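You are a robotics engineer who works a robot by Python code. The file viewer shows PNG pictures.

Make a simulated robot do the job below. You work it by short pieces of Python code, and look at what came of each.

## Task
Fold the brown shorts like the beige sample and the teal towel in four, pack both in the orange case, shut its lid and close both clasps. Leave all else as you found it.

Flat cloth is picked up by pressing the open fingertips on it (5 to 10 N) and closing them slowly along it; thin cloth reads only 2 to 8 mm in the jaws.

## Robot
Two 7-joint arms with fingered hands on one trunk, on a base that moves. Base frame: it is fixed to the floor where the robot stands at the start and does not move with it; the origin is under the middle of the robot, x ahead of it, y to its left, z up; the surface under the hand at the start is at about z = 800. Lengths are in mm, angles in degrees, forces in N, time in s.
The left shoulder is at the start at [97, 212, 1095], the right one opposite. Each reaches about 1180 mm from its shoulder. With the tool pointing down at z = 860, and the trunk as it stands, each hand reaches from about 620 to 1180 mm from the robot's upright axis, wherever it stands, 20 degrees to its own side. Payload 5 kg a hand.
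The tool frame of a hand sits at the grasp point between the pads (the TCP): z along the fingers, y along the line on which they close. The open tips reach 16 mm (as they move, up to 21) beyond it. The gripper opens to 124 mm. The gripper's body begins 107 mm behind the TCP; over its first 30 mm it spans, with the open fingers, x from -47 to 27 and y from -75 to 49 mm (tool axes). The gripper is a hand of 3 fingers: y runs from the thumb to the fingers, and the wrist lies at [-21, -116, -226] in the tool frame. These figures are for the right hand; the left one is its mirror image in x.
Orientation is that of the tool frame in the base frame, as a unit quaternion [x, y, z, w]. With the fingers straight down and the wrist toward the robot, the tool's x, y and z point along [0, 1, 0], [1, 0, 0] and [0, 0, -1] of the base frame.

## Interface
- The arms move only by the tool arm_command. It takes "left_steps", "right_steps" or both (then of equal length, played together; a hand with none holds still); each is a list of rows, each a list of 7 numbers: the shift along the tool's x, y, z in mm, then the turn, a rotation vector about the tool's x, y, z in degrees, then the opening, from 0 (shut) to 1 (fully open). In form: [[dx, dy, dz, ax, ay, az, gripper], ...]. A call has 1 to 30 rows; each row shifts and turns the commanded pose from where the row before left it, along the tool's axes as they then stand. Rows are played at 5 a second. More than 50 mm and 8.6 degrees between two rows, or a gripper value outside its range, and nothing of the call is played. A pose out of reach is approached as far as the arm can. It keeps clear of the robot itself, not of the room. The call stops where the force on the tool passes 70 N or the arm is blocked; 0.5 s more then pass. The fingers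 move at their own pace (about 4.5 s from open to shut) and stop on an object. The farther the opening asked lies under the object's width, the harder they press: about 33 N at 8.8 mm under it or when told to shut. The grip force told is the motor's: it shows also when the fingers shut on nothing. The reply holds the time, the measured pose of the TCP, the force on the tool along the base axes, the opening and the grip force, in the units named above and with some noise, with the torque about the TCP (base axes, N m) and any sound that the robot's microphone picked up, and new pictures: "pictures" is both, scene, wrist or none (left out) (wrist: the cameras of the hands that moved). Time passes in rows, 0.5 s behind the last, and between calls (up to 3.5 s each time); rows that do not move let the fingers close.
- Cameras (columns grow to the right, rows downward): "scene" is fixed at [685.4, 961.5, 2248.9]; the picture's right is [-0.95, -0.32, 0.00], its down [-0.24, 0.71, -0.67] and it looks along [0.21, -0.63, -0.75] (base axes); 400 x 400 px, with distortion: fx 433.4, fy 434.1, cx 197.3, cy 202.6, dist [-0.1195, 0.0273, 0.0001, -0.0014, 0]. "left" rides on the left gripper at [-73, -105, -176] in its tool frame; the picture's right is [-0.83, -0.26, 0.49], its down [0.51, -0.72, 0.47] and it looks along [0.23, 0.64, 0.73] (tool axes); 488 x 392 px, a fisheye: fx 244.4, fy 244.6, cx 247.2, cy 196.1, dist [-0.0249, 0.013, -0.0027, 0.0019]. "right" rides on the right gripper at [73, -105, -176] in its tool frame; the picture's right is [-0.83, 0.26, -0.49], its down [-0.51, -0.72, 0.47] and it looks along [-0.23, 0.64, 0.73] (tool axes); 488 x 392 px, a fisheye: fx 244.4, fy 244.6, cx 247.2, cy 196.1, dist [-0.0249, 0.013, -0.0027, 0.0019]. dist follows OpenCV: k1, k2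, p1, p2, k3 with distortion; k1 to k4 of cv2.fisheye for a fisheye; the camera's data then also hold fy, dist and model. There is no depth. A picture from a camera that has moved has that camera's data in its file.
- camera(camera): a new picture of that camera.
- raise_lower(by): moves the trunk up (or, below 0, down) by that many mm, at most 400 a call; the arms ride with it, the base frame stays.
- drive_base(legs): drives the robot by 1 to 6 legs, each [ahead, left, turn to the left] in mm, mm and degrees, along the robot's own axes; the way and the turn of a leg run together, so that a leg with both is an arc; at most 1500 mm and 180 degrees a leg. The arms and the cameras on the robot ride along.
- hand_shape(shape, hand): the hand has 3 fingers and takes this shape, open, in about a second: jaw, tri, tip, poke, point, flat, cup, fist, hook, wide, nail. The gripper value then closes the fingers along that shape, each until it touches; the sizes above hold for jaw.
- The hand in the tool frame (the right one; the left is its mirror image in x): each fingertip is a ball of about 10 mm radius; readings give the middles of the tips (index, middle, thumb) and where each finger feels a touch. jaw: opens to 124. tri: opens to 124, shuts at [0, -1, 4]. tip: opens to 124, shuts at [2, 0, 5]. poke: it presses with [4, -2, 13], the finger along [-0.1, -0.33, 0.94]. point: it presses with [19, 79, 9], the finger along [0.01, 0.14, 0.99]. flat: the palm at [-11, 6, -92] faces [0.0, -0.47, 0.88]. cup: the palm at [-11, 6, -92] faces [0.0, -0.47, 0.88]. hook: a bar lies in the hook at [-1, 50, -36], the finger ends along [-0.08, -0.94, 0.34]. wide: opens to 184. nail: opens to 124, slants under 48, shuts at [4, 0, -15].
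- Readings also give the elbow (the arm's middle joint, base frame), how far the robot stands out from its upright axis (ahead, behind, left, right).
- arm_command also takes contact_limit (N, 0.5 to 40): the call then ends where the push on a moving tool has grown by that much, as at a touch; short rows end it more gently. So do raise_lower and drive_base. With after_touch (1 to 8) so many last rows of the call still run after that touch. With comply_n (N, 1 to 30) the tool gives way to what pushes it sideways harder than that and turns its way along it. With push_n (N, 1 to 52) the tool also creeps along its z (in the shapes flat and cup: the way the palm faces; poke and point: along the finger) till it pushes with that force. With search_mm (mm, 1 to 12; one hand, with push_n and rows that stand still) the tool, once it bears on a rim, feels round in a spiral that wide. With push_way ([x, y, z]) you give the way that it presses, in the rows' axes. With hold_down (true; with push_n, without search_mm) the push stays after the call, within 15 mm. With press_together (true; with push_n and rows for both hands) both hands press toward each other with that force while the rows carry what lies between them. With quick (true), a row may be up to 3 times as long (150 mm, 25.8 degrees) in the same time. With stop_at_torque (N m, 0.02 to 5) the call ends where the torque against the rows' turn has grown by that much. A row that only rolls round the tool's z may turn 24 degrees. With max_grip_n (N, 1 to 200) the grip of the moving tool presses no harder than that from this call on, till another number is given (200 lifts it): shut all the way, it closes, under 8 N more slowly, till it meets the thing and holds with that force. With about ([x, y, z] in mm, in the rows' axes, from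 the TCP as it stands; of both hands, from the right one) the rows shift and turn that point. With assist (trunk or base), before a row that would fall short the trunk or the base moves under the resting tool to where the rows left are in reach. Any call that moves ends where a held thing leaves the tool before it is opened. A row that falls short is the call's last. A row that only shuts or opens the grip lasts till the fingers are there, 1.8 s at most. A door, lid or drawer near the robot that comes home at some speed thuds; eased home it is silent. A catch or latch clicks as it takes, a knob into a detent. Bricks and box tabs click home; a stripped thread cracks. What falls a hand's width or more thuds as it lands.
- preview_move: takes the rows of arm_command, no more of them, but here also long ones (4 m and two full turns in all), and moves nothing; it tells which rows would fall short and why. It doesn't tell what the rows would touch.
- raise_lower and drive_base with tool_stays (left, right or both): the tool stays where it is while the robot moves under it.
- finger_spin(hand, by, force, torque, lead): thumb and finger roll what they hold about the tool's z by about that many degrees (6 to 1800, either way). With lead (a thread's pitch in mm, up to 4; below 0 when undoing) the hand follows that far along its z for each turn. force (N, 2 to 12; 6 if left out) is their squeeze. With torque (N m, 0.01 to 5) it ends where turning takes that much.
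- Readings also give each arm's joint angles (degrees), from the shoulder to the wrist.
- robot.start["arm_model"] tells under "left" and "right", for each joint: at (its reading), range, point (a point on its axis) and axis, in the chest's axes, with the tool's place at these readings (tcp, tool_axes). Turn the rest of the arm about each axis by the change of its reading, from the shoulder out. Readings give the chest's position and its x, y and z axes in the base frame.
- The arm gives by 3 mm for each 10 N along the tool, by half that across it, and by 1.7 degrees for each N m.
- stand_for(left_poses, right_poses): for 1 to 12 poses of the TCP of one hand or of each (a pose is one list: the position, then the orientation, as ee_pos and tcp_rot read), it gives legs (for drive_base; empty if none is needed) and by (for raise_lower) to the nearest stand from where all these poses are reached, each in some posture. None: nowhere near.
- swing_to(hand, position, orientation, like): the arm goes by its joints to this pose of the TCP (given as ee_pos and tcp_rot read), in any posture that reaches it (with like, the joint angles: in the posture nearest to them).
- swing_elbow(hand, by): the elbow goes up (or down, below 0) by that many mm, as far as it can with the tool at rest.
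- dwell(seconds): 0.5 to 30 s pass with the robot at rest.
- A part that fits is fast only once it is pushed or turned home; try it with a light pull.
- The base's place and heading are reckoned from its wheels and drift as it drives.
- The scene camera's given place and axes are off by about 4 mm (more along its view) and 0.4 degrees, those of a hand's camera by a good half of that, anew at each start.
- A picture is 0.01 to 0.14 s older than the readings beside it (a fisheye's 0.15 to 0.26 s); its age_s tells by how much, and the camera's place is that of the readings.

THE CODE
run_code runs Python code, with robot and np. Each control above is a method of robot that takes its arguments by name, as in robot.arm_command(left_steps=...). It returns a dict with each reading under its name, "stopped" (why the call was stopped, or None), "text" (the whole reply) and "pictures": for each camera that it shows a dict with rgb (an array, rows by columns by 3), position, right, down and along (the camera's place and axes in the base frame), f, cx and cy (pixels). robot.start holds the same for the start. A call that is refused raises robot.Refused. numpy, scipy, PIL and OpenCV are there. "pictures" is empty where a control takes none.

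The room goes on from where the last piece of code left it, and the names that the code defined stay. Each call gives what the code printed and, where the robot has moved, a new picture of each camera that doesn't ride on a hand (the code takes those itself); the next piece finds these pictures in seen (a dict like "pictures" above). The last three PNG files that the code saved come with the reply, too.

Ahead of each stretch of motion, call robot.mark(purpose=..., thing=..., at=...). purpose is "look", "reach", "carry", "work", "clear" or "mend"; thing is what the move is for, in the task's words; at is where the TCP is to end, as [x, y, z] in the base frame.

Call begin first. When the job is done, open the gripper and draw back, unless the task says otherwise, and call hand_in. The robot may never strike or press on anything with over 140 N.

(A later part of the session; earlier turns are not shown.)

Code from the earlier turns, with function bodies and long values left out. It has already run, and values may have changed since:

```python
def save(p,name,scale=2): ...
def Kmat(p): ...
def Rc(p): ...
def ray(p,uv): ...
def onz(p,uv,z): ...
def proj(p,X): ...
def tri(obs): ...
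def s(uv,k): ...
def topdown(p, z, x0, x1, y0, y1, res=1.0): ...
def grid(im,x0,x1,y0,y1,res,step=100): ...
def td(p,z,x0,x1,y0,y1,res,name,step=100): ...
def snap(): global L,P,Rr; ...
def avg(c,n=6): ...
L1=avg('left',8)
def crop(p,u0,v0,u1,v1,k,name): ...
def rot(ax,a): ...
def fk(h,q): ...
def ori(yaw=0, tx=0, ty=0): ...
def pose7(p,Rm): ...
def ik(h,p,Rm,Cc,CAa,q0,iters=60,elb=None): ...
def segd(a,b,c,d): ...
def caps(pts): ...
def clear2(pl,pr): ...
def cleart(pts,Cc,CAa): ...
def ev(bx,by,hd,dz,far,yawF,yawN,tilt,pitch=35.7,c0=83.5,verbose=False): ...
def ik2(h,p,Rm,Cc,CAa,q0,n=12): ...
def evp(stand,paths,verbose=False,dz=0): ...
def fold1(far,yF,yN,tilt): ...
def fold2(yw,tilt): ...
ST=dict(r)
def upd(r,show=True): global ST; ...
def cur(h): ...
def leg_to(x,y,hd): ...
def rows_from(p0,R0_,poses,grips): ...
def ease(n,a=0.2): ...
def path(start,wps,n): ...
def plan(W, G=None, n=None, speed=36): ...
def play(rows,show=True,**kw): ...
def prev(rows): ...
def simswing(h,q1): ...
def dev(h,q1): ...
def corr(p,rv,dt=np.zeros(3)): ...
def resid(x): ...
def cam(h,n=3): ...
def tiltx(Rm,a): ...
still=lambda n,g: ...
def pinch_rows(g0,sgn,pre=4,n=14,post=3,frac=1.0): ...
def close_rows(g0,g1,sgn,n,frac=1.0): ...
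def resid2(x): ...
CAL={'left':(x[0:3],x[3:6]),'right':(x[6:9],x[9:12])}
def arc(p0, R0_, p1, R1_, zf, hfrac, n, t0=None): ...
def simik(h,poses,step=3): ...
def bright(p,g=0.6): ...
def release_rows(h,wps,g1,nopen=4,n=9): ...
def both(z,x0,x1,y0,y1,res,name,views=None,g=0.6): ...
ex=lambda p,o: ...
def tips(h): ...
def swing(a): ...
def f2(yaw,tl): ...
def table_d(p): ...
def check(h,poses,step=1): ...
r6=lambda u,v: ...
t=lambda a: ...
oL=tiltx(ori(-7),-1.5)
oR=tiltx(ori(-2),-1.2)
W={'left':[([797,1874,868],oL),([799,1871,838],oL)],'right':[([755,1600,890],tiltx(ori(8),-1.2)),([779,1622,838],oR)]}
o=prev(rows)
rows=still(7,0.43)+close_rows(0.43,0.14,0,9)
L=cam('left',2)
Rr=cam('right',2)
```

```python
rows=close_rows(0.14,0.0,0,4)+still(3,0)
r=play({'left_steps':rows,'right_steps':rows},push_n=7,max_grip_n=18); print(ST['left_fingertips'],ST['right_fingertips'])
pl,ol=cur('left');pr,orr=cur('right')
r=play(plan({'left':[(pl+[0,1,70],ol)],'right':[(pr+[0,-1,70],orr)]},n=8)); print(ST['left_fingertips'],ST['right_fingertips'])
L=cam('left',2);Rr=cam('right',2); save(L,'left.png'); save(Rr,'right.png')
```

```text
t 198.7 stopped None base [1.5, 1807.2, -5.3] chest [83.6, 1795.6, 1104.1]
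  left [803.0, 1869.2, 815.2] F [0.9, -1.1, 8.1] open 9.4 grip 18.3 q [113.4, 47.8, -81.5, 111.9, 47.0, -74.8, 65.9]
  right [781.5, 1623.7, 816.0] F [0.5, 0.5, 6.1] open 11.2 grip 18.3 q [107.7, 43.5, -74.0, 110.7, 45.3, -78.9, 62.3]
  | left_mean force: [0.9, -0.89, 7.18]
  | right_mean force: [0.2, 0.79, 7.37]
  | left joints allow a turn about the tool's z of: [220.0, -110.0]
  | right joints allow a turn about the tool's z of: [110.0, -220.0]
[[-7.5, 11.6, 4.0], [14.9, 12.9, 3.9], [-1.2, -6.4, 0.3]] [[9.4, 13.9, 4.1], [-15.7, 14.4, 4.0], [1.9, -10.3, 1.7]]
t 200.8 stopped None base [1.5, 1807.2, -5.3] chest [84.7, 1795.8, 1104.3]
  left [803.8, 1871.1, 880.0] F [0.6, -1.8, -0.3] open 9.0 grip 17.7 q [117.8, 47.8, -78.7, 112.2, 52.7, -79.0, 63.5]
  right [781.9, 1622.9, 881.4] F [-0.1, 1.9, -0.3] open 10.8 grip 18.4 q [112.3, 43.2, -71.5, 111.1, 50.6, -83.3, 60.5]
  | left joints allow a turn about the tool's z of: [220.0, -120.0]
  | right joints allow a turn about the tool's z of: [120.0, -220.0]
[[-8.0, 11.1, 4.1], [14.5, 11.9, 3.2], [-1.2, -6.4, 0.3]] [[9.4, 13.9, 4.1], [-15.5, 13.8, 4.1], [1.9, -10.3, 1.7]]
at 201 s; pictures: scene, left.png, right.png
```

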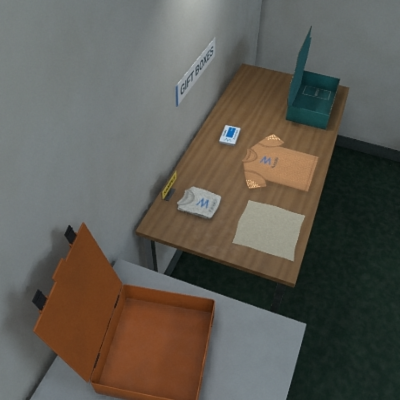

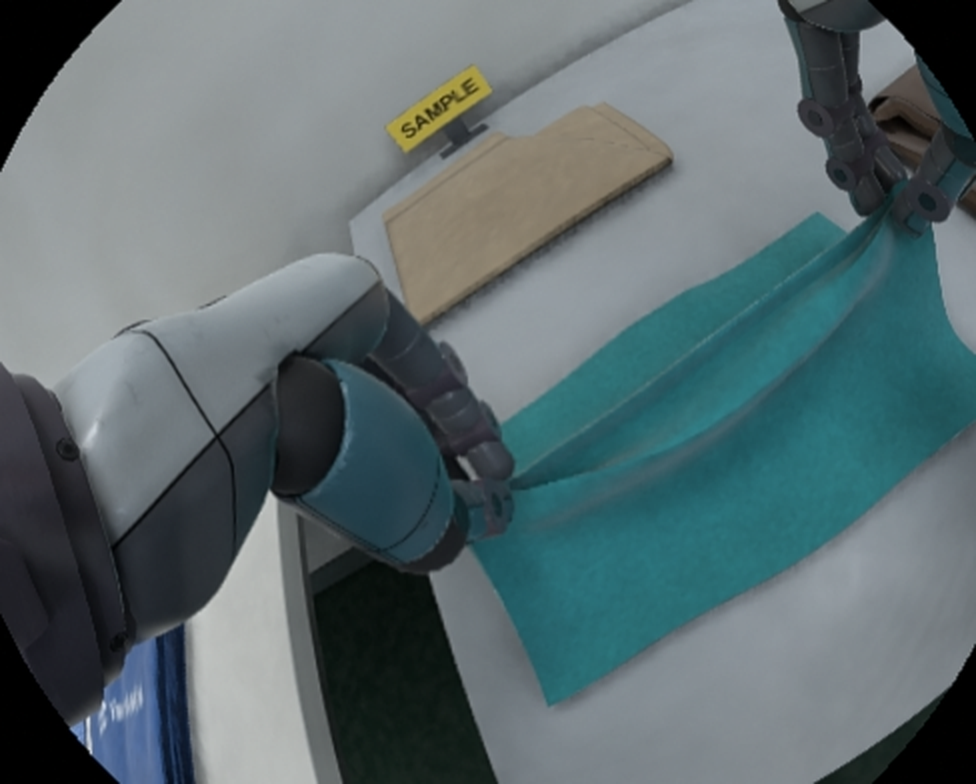

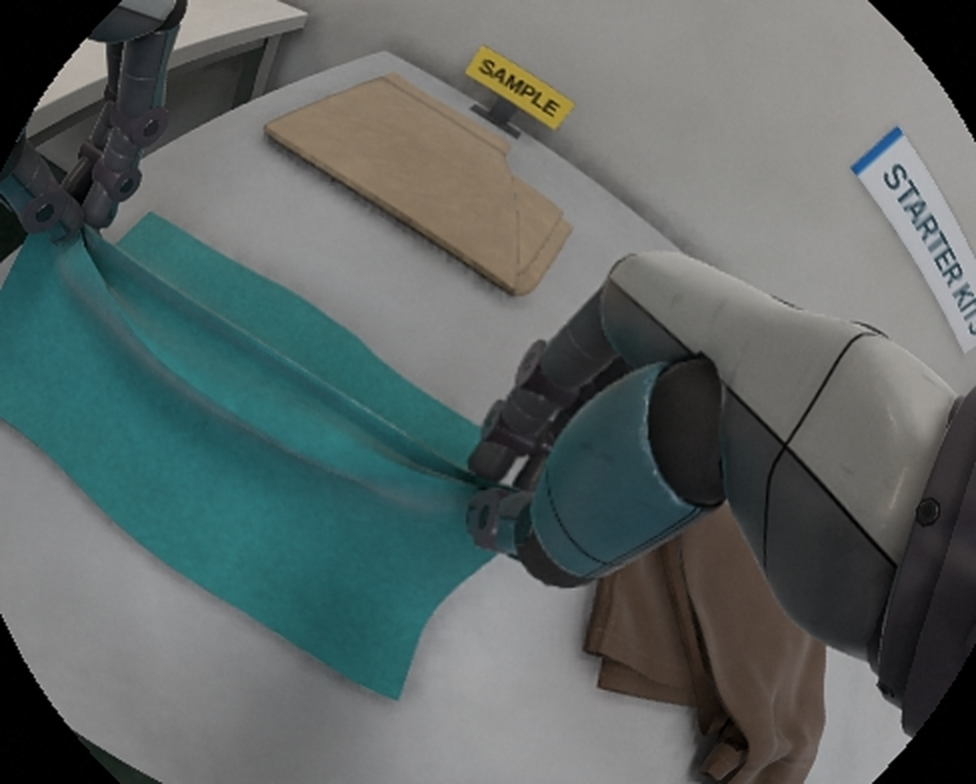

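```python
robot.mark(purpose="work",thing="teal towel",at=[865,1618,965])
pl,ol=cur('left');pr,orr=cur('right')
dx=np.array([0.997,-0.078,0])
r=play(plan({'left':[(pl+dx*15+[0,-1,55],ol),(pl+dx*85+[0,-1.5,85],ol)],'right':[(pr+dx*15+[0,1,55],orr),(pr+dx*85+[0,1.5,84],orr)]},n=9))
r=upd(robot.dwell(seconds=0.5),False)
L=cam('left',2);Rr=cam('right',2); save(L,'left.png'); save(Rr,'right.png')
```

```text
t 203.1 stopped None base [1.5, 1807.2, -5.3] chest [84.8, 1795.7, 1104.0]
  left [888.7, 1863.2, 965.4] F [0.6, -0.8, -0.3] open 9.0 grip 17.6 q [124.0, 41.1, -75.9, 96.8, 59.3, -79.7, 53.2]
  right [866.7, 1617.0, 965.7] F [-0.1, 0.8, 0.0] open 10.8 grip 17.5 q [119.3, 36.6, -69.1, 95.6, 56.1, -83.5, 51.0]
  | left joints allow a turn about the tool's z of: [190.0, -150.0]
  | right joints allow a turn about the tool's z of: [150.0, -150.0]
at 205 s; pictures: scene, left.png, right.png
```

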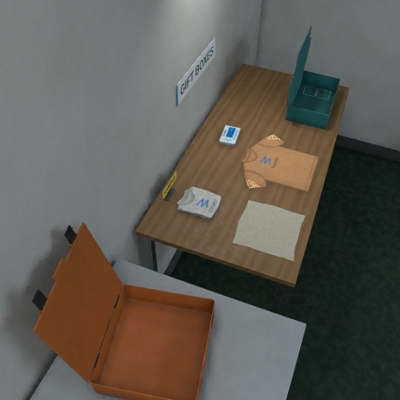

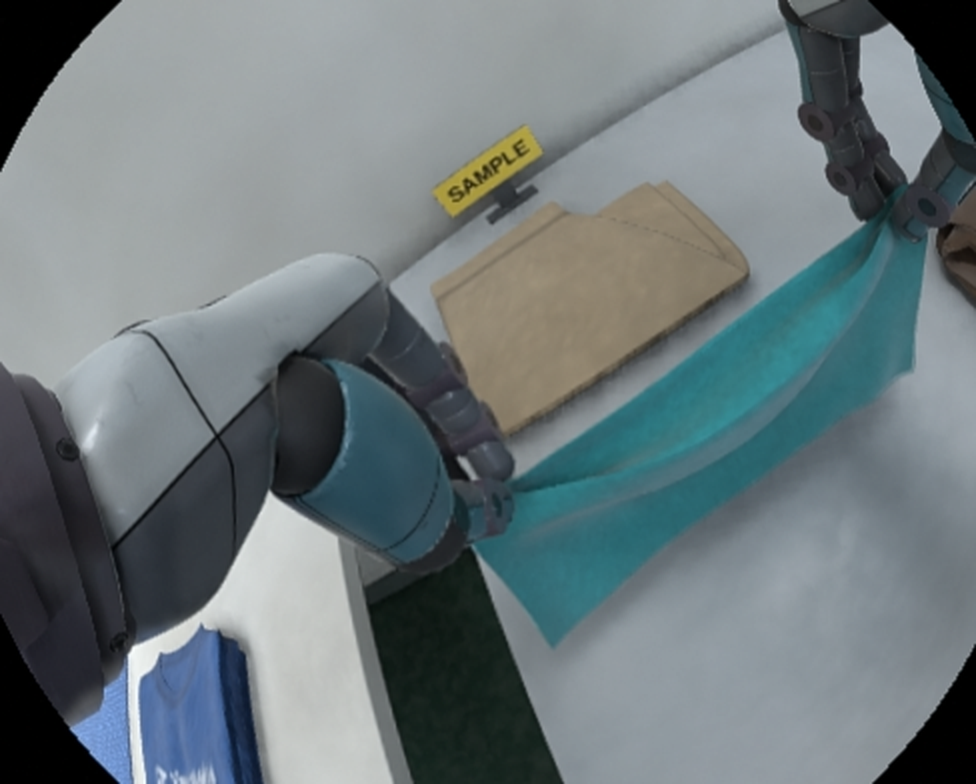

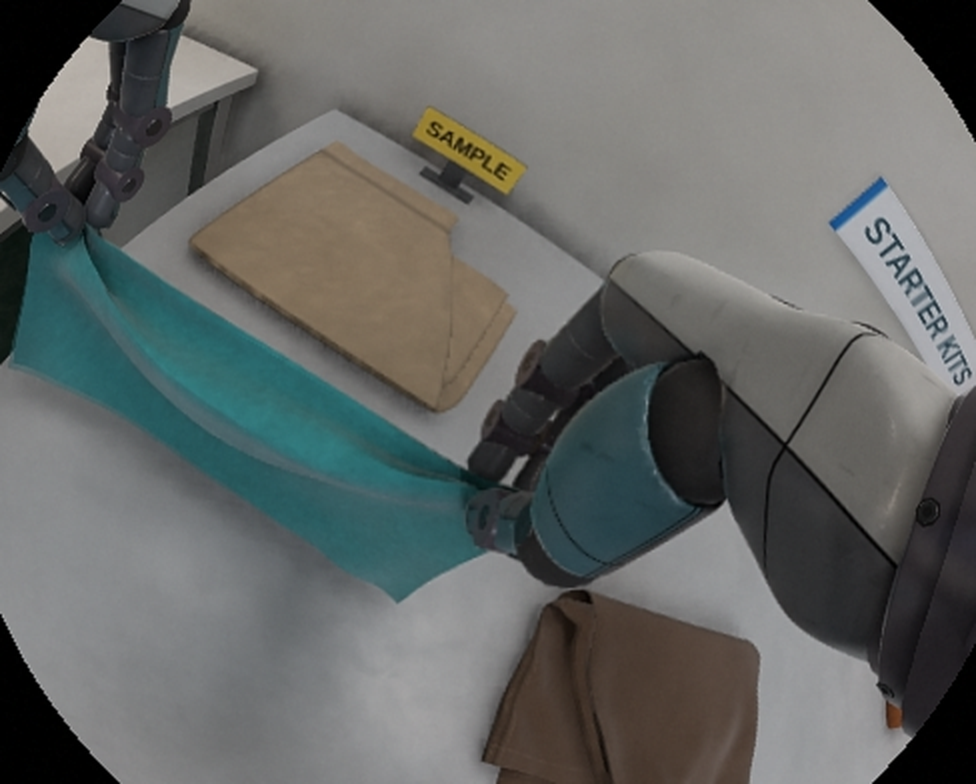

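```python
print('near left corner',tri([(L,s((553,651),2)),(Rr,s((8,366),2))]))
print('near right corner',tri([(L,s((914,371),2)),(Rr,s((399,603),2))]))
for k,a,b in [('fold L',(507,435),(190,242)),('waist L',(432,285),(333,142)),('waist R',(555,202),(458,217)),('leg in',(647,182),(508,293)),('leg out',(668,182),(516,310)),('fold R',(748,272),(440,410))]:
    print(k,tri([(L,s(a,2)),(Rr,s(b,2))]))
L=cam('left',6);Rr=cam('right',6);crop(bright(L,0.8),220,80,488,340,4,'a.png');crop(bright(Rr,0.8),0,90,270,320,4,'b.png')
```

```text
near left corner (array([ 831.5, 1905.2,  859.4]), [0.5, 0.5])
near right corner (array([ 838.2, 1607.9,  832.3]), [0.2, 0.2])
fold L (array([1001.6, 1872.3,  843.7]), [1.3, 1.3])
waist L (array([1277.5, 1874.9,  815.4]), [0.7, 0.7])
waist R (array([1282.9, 1689.7,  802.6]), [0.4, 0.4])
leg in (array([1209.2, 1594.9,  798.6]), [0.0, 0.1])
leg out (array([1186.3, 1580.4,  800.2]), [0.5, 0.5])
fold R (array([1015.3, 1619.3,  800.7]), [0.2, 0.2])
at 205 s; pictures: a.png, b.png
```

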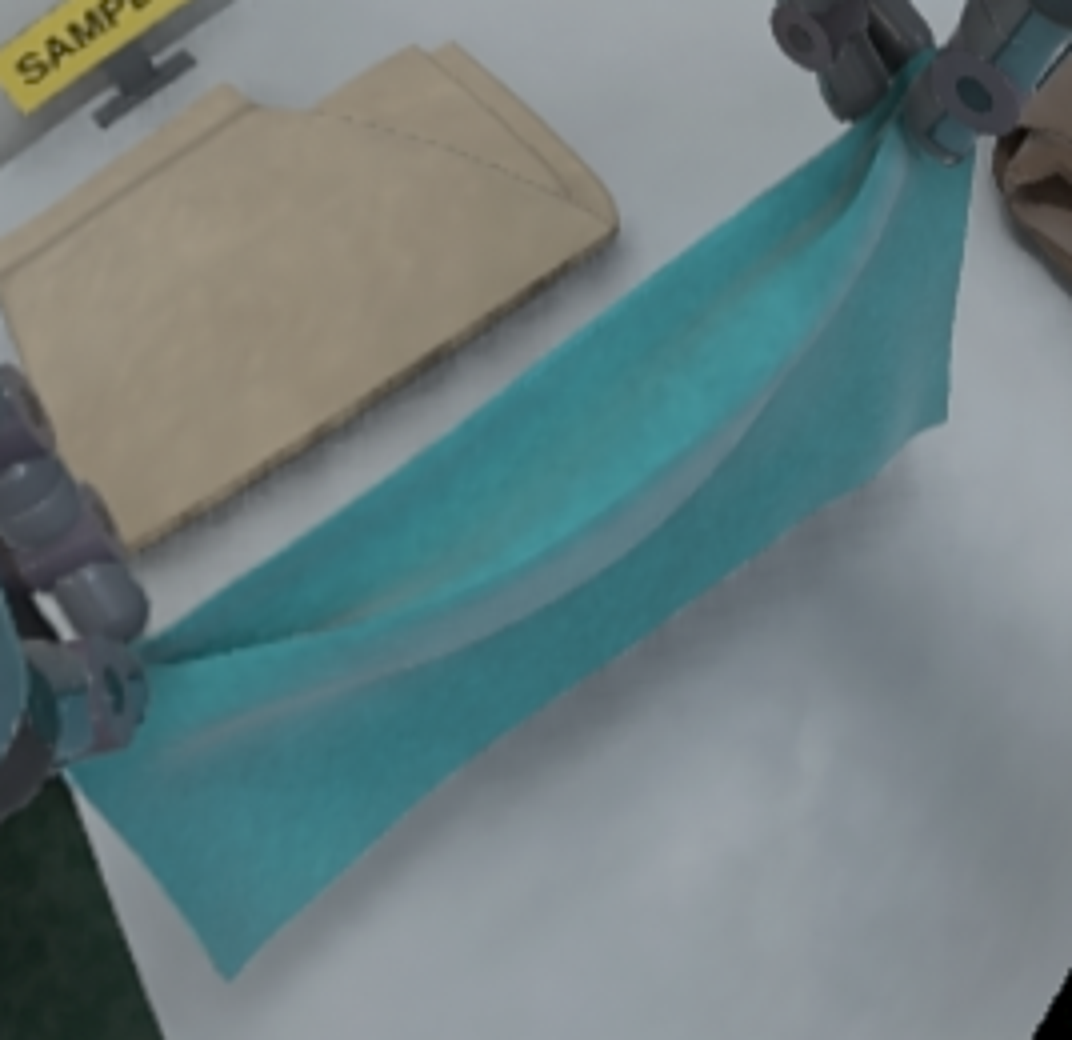

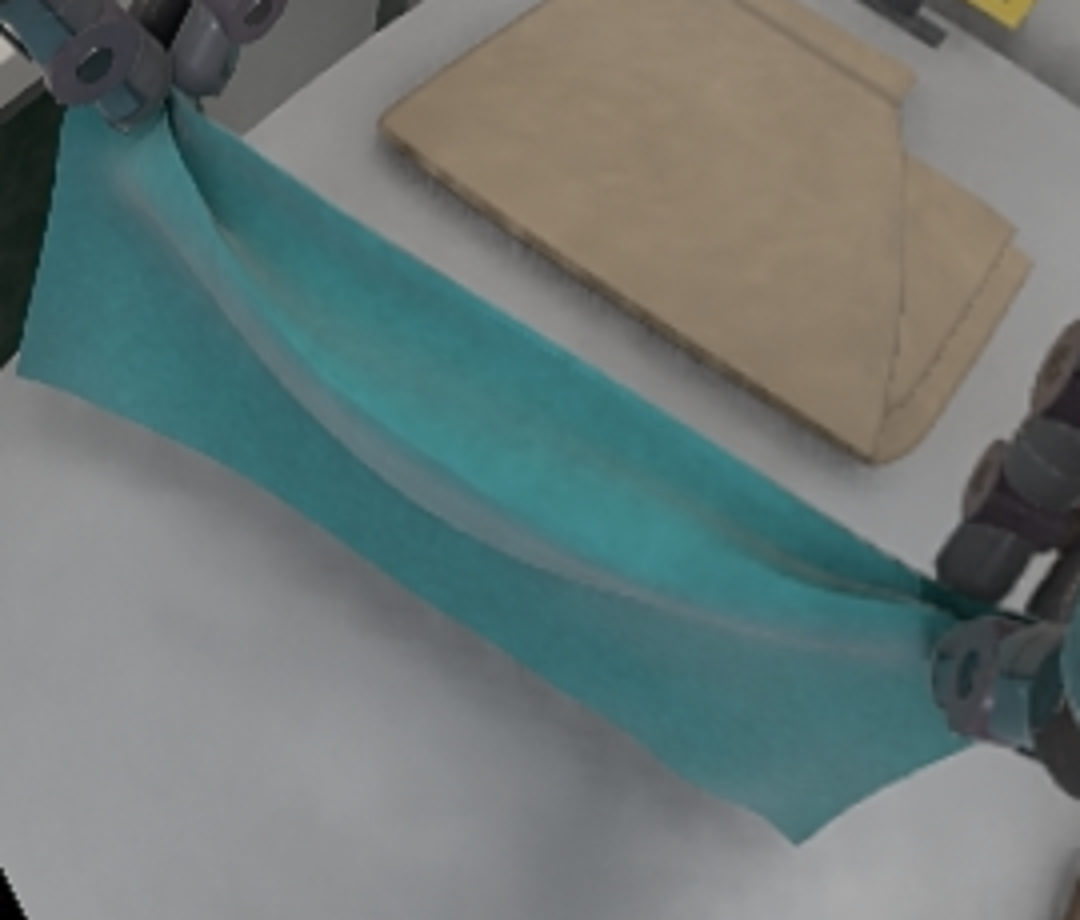

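```python
robot.mark(purpose="work",thing="teal towel",at=[850,1618,830])
pl,ol=cur('left');pr,orr=cur('right')
def tw(h,x,z,a):
    p,o=(pl,ol) if h=='left' else (pr,orr)
    q=p+dx*(x-877); q[2]=z; return (q,rot([0.078,0.997,0],np.radians(a))@o)
seq=[(760,972,0),(680,962,0),(700,936,6),(750,912,15),(800,880,26),(838,850,35),(860,830,40)]
W={h:[tw(h,*a) for a in seq] for h in ('left','right')}
rows=plan(W,n=28); o=prev(rows); check('left',path(cur('left'),W['left'],28)[0],5);check('right',path(cur('right'),W['right'],28)[0],5)
if 'every row is in reach' in o['text']:
    r=play(rows)
    L=cam('left',3);Rr=cam('right',3); save(L,'left.png'); save(Rr,'right.png'); both(804,600,1000,1550,1960,0.6,'td.png',g=0.9)
```

```text
28 rows; every row is in reach
left fingertips at the last pose, as now bent (base frame): [[876.0, 1855.0, 820.0], [880.0, 1878.0, 819.0], [865.0, 1864.0, 833.0]]
right fingertips at the last pose, as now bent (base frame): [[858.0, 1627.0, 819.0], [857.0, 1603.0, 818.0], [841.0, 1620.0, 835.0]]
left (ik err, forearm axis to table, camera to table) [(0, 314, 344), (0, 328, 344), (0, 318, 320), (0, 287, 297), (0, 258, 251), (0, 251, 235)]
right (ik err, forearm axis to table, camera to table) [(0, 295, 345), (0, 310, 345), (0, 300, 321), (0, 265, 297), (0, 237, 251), (0, 231, 235)]
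t 211.3 stopped None base [1.5, 1807.2, -5.3] chest [84.7, 1795.7, 1104.3]
  left [871.3, 1863.8, 830.2] F [1.2, -1.2, -0.6] open 7.9 grip 18.5 q [118.9, 27.9, -78.7, 66.0, 82.9, -95.1, 36.4]
  right [850.0, 1617.7, 830.4] F [0.2, 0.7, -0.1] open 5.4 grip 17.7 q [115.8, 23.8, -72.2, 64.2, 77.8, -98.6, 35.7]
  | left joints allow a turn about the tool's z of: [80.0, -90.0]
  | right joints allow a turn about the tool's z of: [80.0, -80.0]
at 211 s; pictures: scene, left.png, right.png, td.png
```

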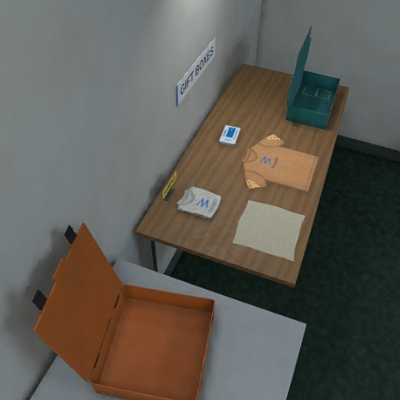

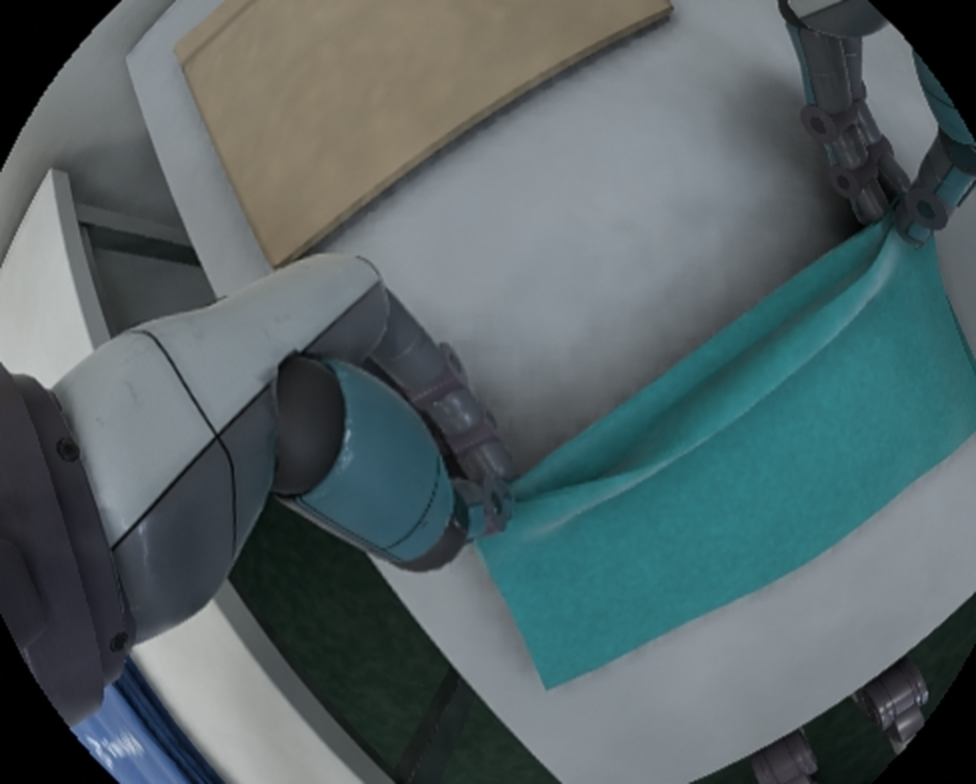

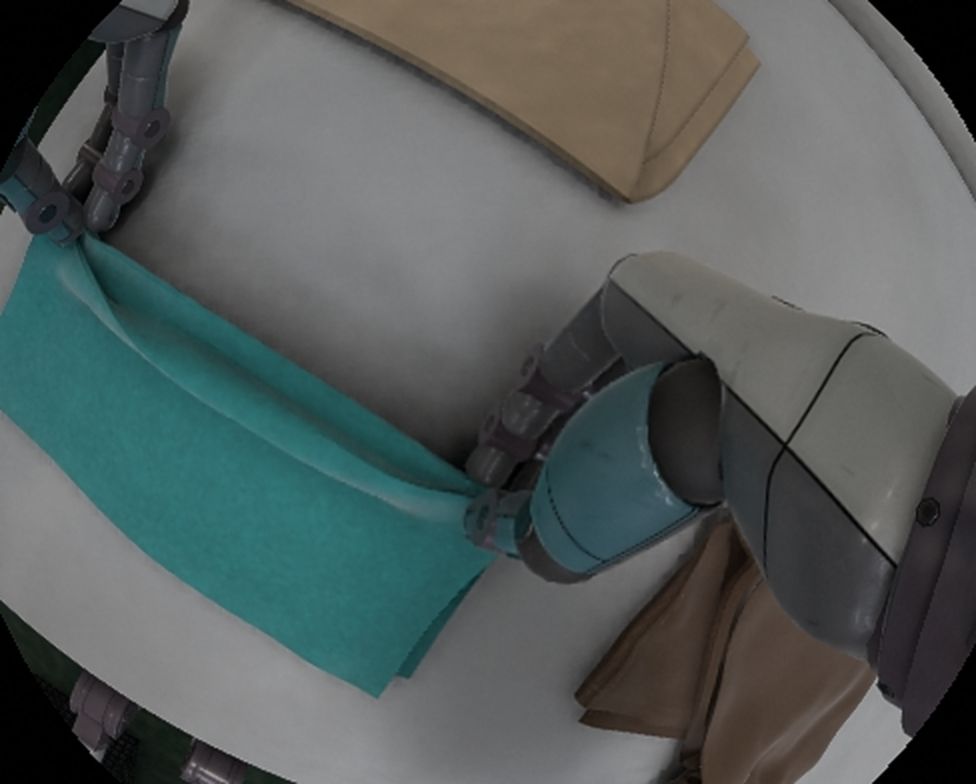

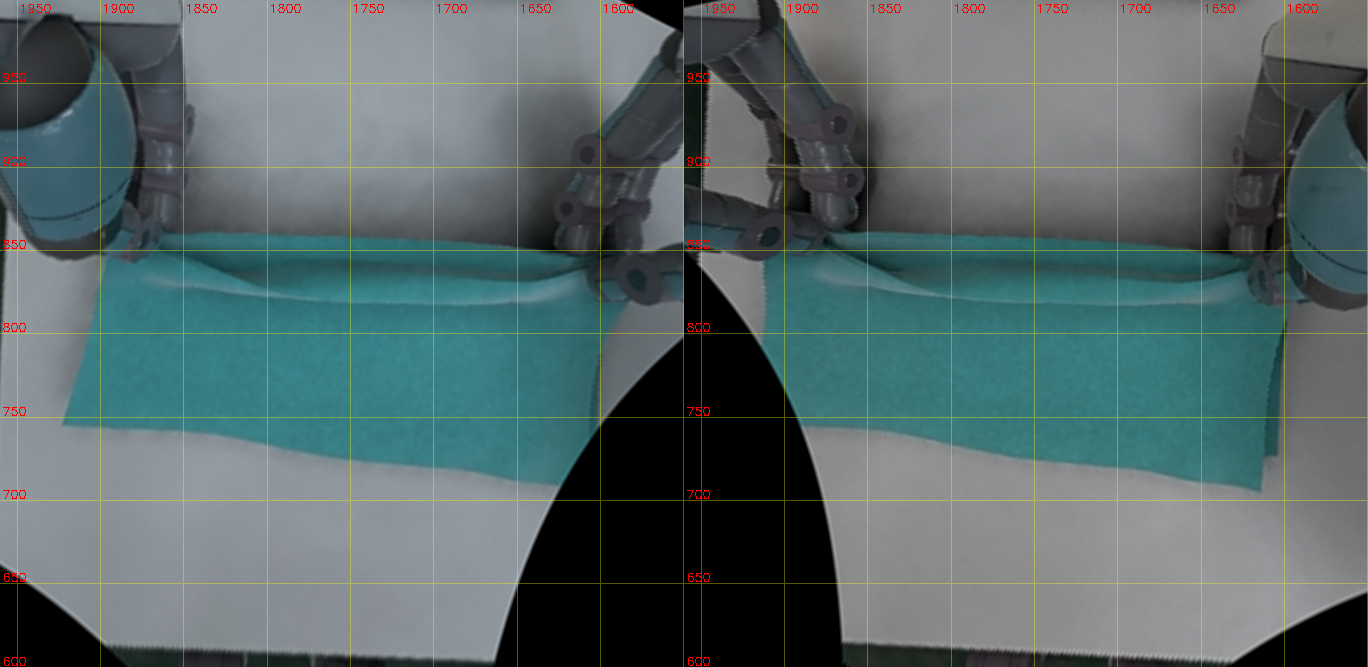

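```python
robot.mark(purpose="clear",thing="teal towel",at=[880,1610,900])
pl,ol=cur('left');pr,orr=cur('right')
def rel(h,p,o,oe):
    ps=[(p+[2*i,0,1.5*i],o) for i in range(1,5)]; ps+=path(ps[-1],[(p+[35,0,28],o),(p+[30,0,70],oe)],7)[0]
    return rows_from(p,o,ps,[0.1,0.16,0.22,0.28]+[0.33]*7)
rows={'left_steps':rel('left',pl,ol,ori(-7,0,15)),'right_steps':rel('right',pr,orr,ori(-2,0,15))}
r=play(rows,max_grip_n=200)
L=cam('left',4);Rr=cam('right',4); save(L,'left.png'); save(Rr,'right.png'); both(804,600,1000,1550,1960,0.6,'td.png',g=0.9)
```

```text
t 214.0 stopped None base [1.5, 1807.1, -5.3] chest [85.0, 1795.6, 1104.4]
  left [901.4, 1864.2, 899.6] F [1.4, -0.1, -0.5] open 40.3 grip 0.0 q [122.5, 35.8, -78.1, 82.3, 72.0, -82.4, 44.3]
  right [879.9, 1617.8, 899.9] F [-0.3, 0.0, 0.1] open 40.3 grip 0.2 q [118.8, 30.5, -71.8, 80.9, 66.1, -87.6, 43.5]
  | left joints allow a turn about the tool's z of: [110.0, -110.0]
  | right joints allow a turn about the tool's z of: [110.0, -110.0]
at 214 s; pictures: scene, left.png, right.png, td.png
```

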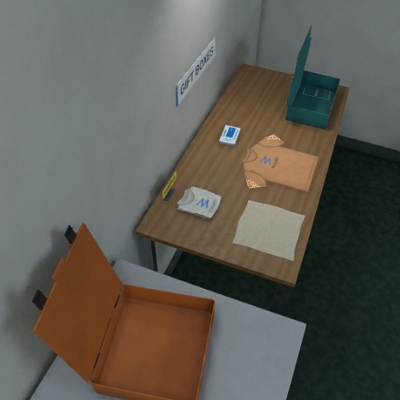

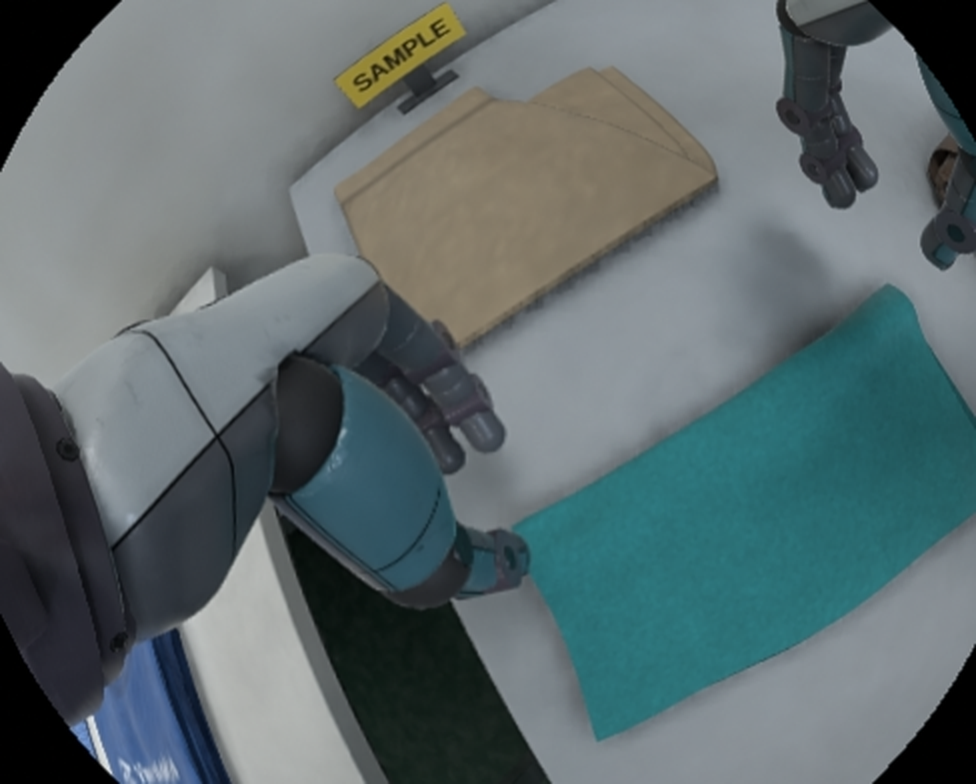

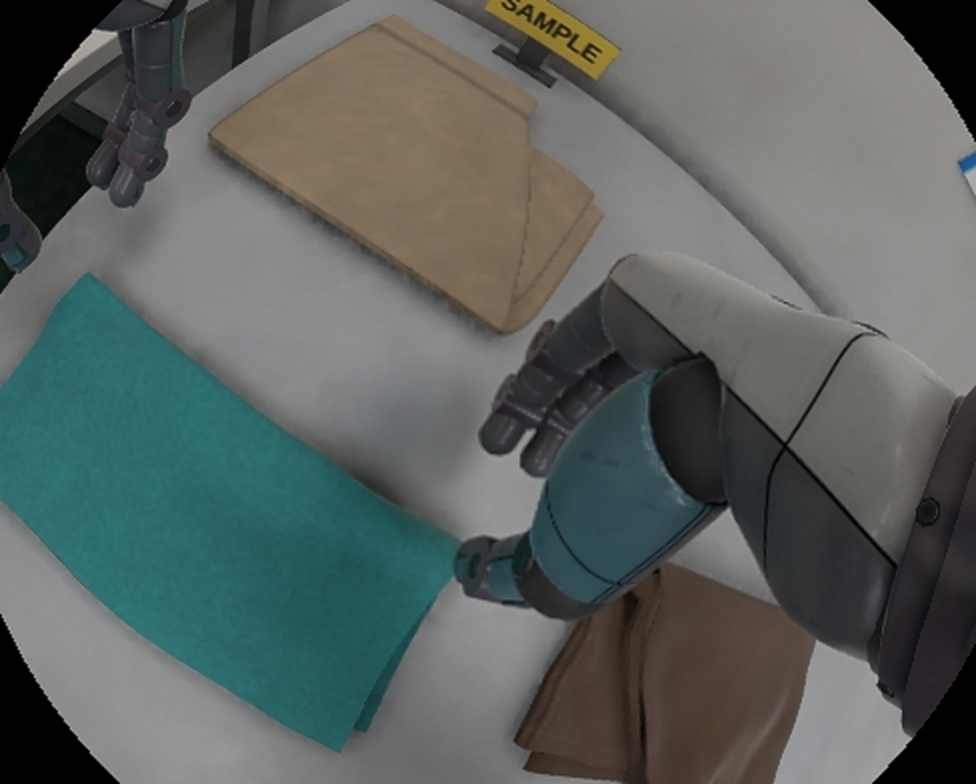

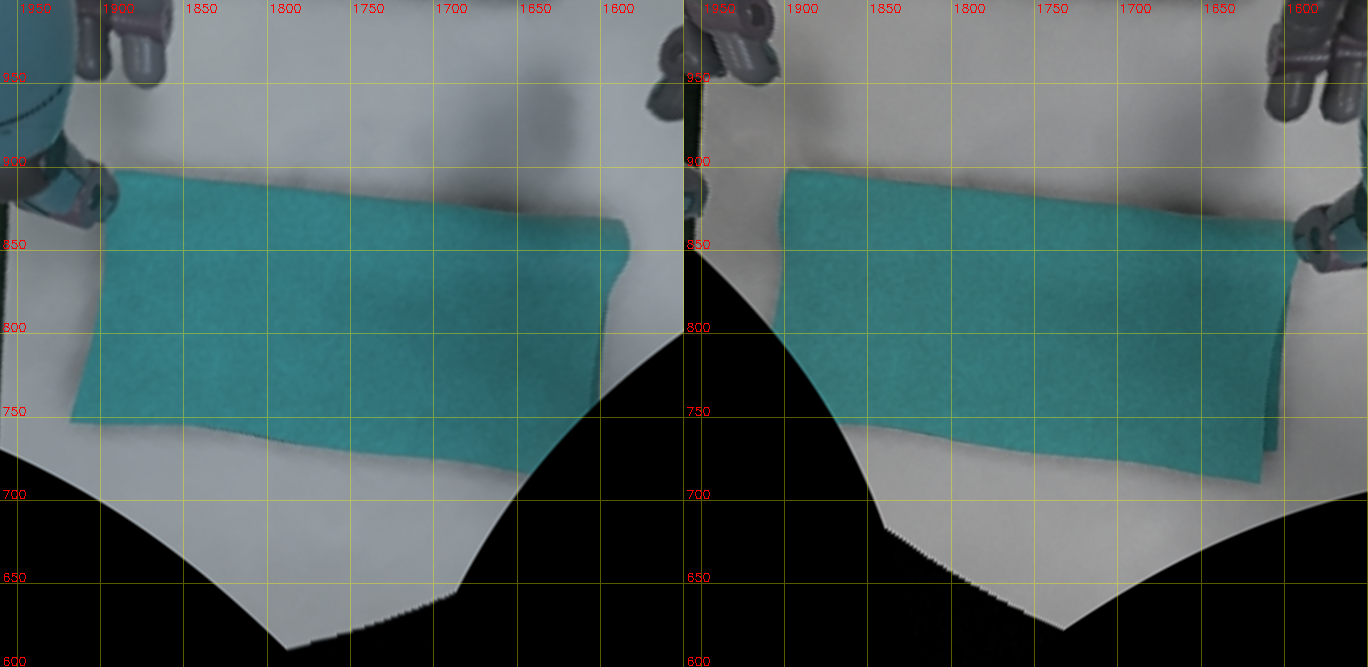

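```python
robot.mark(purpose="reach",thing="teal towel",at=[806,1754,817])
oR=tiltx(ori(84),-1.2)
W={'left':[([840,1940,945],ori(-18,0,8)),([790,2000,975],ori(-35))],'right':[([840,1690,895],ori(42,0,5)),([809,1754,840],oR)]}
rows=plan(W,{'left':0.6,'right':0.45},n=18); o=prev(rows); check('left',path(cur('left'),W['left'],18)[0],5);check('right',path(cur('right'),W['right'],18)[0],5)
if 'every row is in reach' in o['text']:
    r=play(rows); print(tips('right'),ST['right_elbow'])
    L=cam('left',4);Rr=cam('right',4); save(L,'left.png'); save(Rr,'right.png'); both(804,600,1000,1550,1960,0.6,'td.png',g=0.9)
```

```text
18 rows; every row is in reach
left fingertips at the last pose, as now bent (base frame): [[809.0, 1975.0, 970.0], [823.0, 1996.0, 970.0], [764.0, 2017.0, 971.0]]
right fingertips at the last pose, as now bent (base frame): [[803.0, 1784.0, 835.0], [827.0, 1782.0, 835.0], [806.0, 1721.0, 836.0]]
left (ik err, forearm axis to table, camera to table) [(0, 298, 319), (0, 315, 339), (0, 333, 349), (0, 339, 351)]
right (ik err, forearm axis to table, camera to table) [(0, 254, 294), (0, 233, 279), (0, 198, 234), (0, 184, 214)]
t 217.8 stopped None base [1.5, 1807.2, -5.3] chest [84.6, 1795.8, 1104.4]
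  left [789.6, 2000.0, 975.4] F [0.8, -0.3, -0.2] open 73.1 grip 0.1 q [120.1, 62.5, -69.4, 107.8, 82.3, -70.0, 15.8]
  right [809.2, 1753.6, 839.3] F [-0.2, 0.4, -0.1] open 54.4 grip 0.0 q [107.4, 26.9, -64.5, 82.5, 95.1, -74.6, -40.2]
  | left joints allow a turn about the tool's z of: [180.0, -160.0]
  | right joints allow a turn about the tool's z of: [200.0, -130.0]
[[ 804.3 1791.7  834.3]
 [ 829.6 1788.8  834.6]
 [ 806.5 1715.2  836.5]] [485.2, 1356.8, 968.2]
at 218 s; pictures: scene, left.png, right.png, td.png
```

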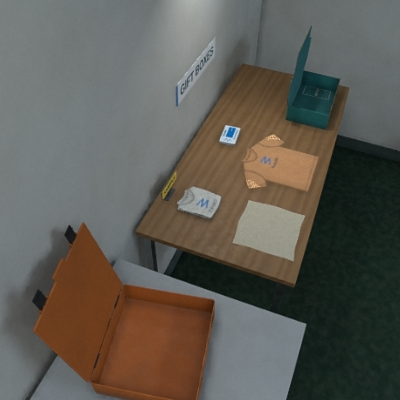

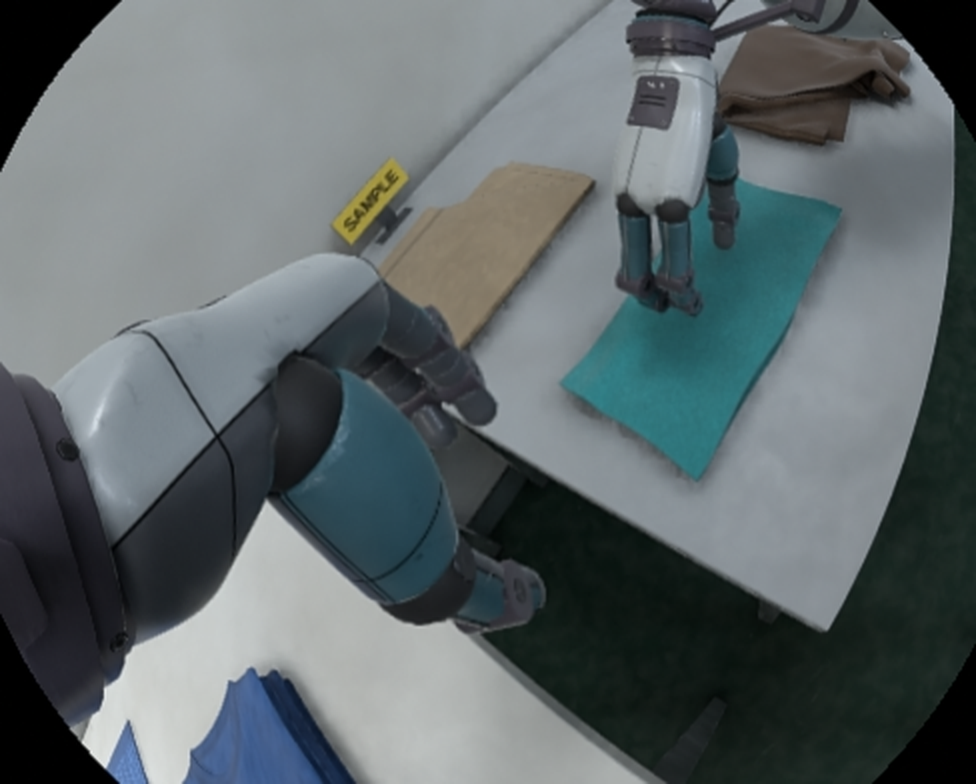

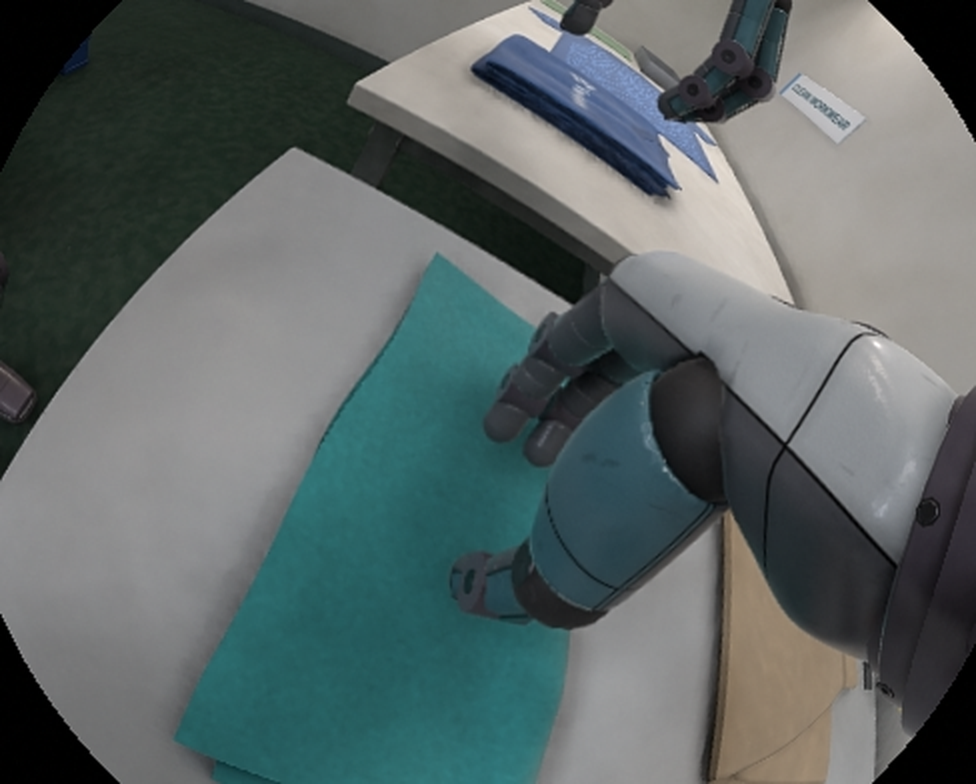

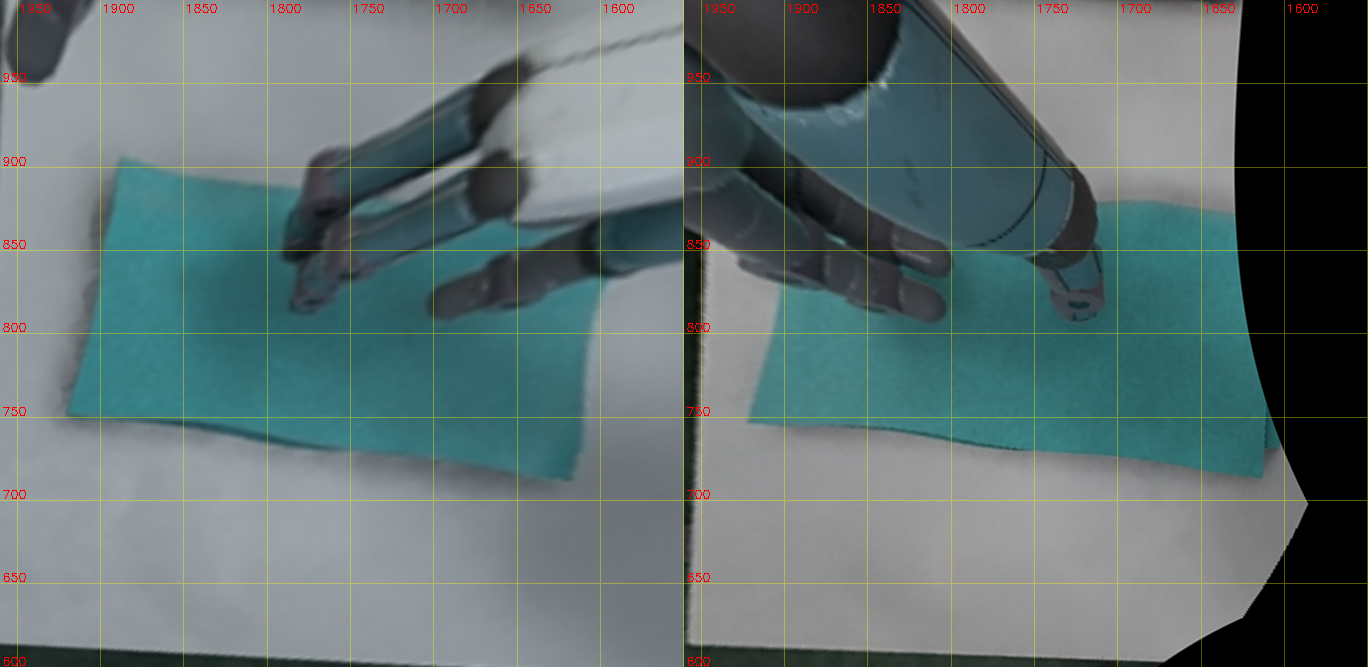

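```python
oR=tiltx(ori(84),-2.2)
r=play(plan({'right':[([807,1749,824],oR)]},n=4),show=False)
robot.mark(purpose="work",thing="teal towel",at=[807,1749,970])
r=play({'right_steps':still(7,0.45)+close_rows(0.45,0.16,0,9)},push_n=8); print(ST['right_fingertips'])
r=play({'right_steps':close_rows(0.16,0.0,0,4)+still(3,0)},push_n=7,max_grip_n=18); print(ST['right_fingertips'])
Rr=cam('right',2); save(Rr,'a.png')
pr,orr=cur('right')
r=play(plan({'right':[(pr+[0,0,165],orr)]},n=12)); print(ST['right_fingertips'])
L=cam('left',3);Rr=cam('right',3); save(L,'left.png'); save(Rr,'right.png')
```

```text
t 224.8 stopped None base [1.5, 1807.2, -5.3] chest [83.9, 1796.0, 1104.5]
  left [789.1, 2000.3, 975.7] F [0.8, -0.1, 0.0] open 73.1 grip 0.1 q [120.1, 62.4, -69.4, 107.7, 82.4, -70.0, 15.9]
  right [806.4, 1750.1, 819.5] F [0.3, 0.5, 8.4] open 19.1 grip 1.5 q [104.9, 27.9, -63.6, 83.3, 94.9, -72.6, -41.8]
  | left_mean force: [0.82, -0.19, -0.08]
  | right_mean force: [-0.04, 0.28, 7.09]
  | right joints allow a turn about the tool's z of: [200.0, -130.0]
[[7.8, 18.3, 4.4], [-16.0, 19.3, 3.5], [-0.7, -15.2, 1.9]]
t 226.6 stopped None base [1.5, 1807.2, -5.3] chest [84.0, 1795.8, 1104.5]
  left [789.2, 2000.1, 975.7] F [0.9, 0.0, -0.1] open 73.1 grip 0.1 q [120.2, 62.4, -69.4, 107.7, 82.4, -70.0, 15.9]
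  right [806.4, 1749.9, 819.4] F [-0.3, -0.1, 6.5] open 14.4 grip 17.4 q [104.9, 27.9, -63.5, 83.2, 94.9, -72.7, -41.9]
  | left_mean force: [0.79, -0.07, -0.02]
  | right_mean force: [-0.13, 0.04, 6.86]
  | right joints allow a turn about the tool's z of: [200.0, -130.0]
[[7.7, 15.0, 5.0], [-16.1, 14.7, 3.1], [0.1, -10.6, 0.0]]
t 229.5 stopped None base [1.5, 1807.2, -5.3] chest [84.8, 1795.7, 1104.8]
  left [789.7, 2000.1, 975.2] F [0.7, -0.3, -0.2] open 73.1 grip 0.0 q [120.1, 62.4, -69.4, 107.7, 82.3, -70.0, 15.9]
  right [807.9, 1749.8, 979.9] F [-0.3, 0.2, -0.8] open 11.9 grip 18.3 q [115.6, 26.2, -59.9, 81.8, 100.0, -81.7, -35.9]
  | right joints allow a turn about the tool's z of: [220.0, -120.0]
[[7.7, 15.0, 5.0], [-13.9, 15.1, 4.1], [1.8, -10.4, 1.9]]
at 232 s; pictures: scene, a.png, left.png, right.png
```

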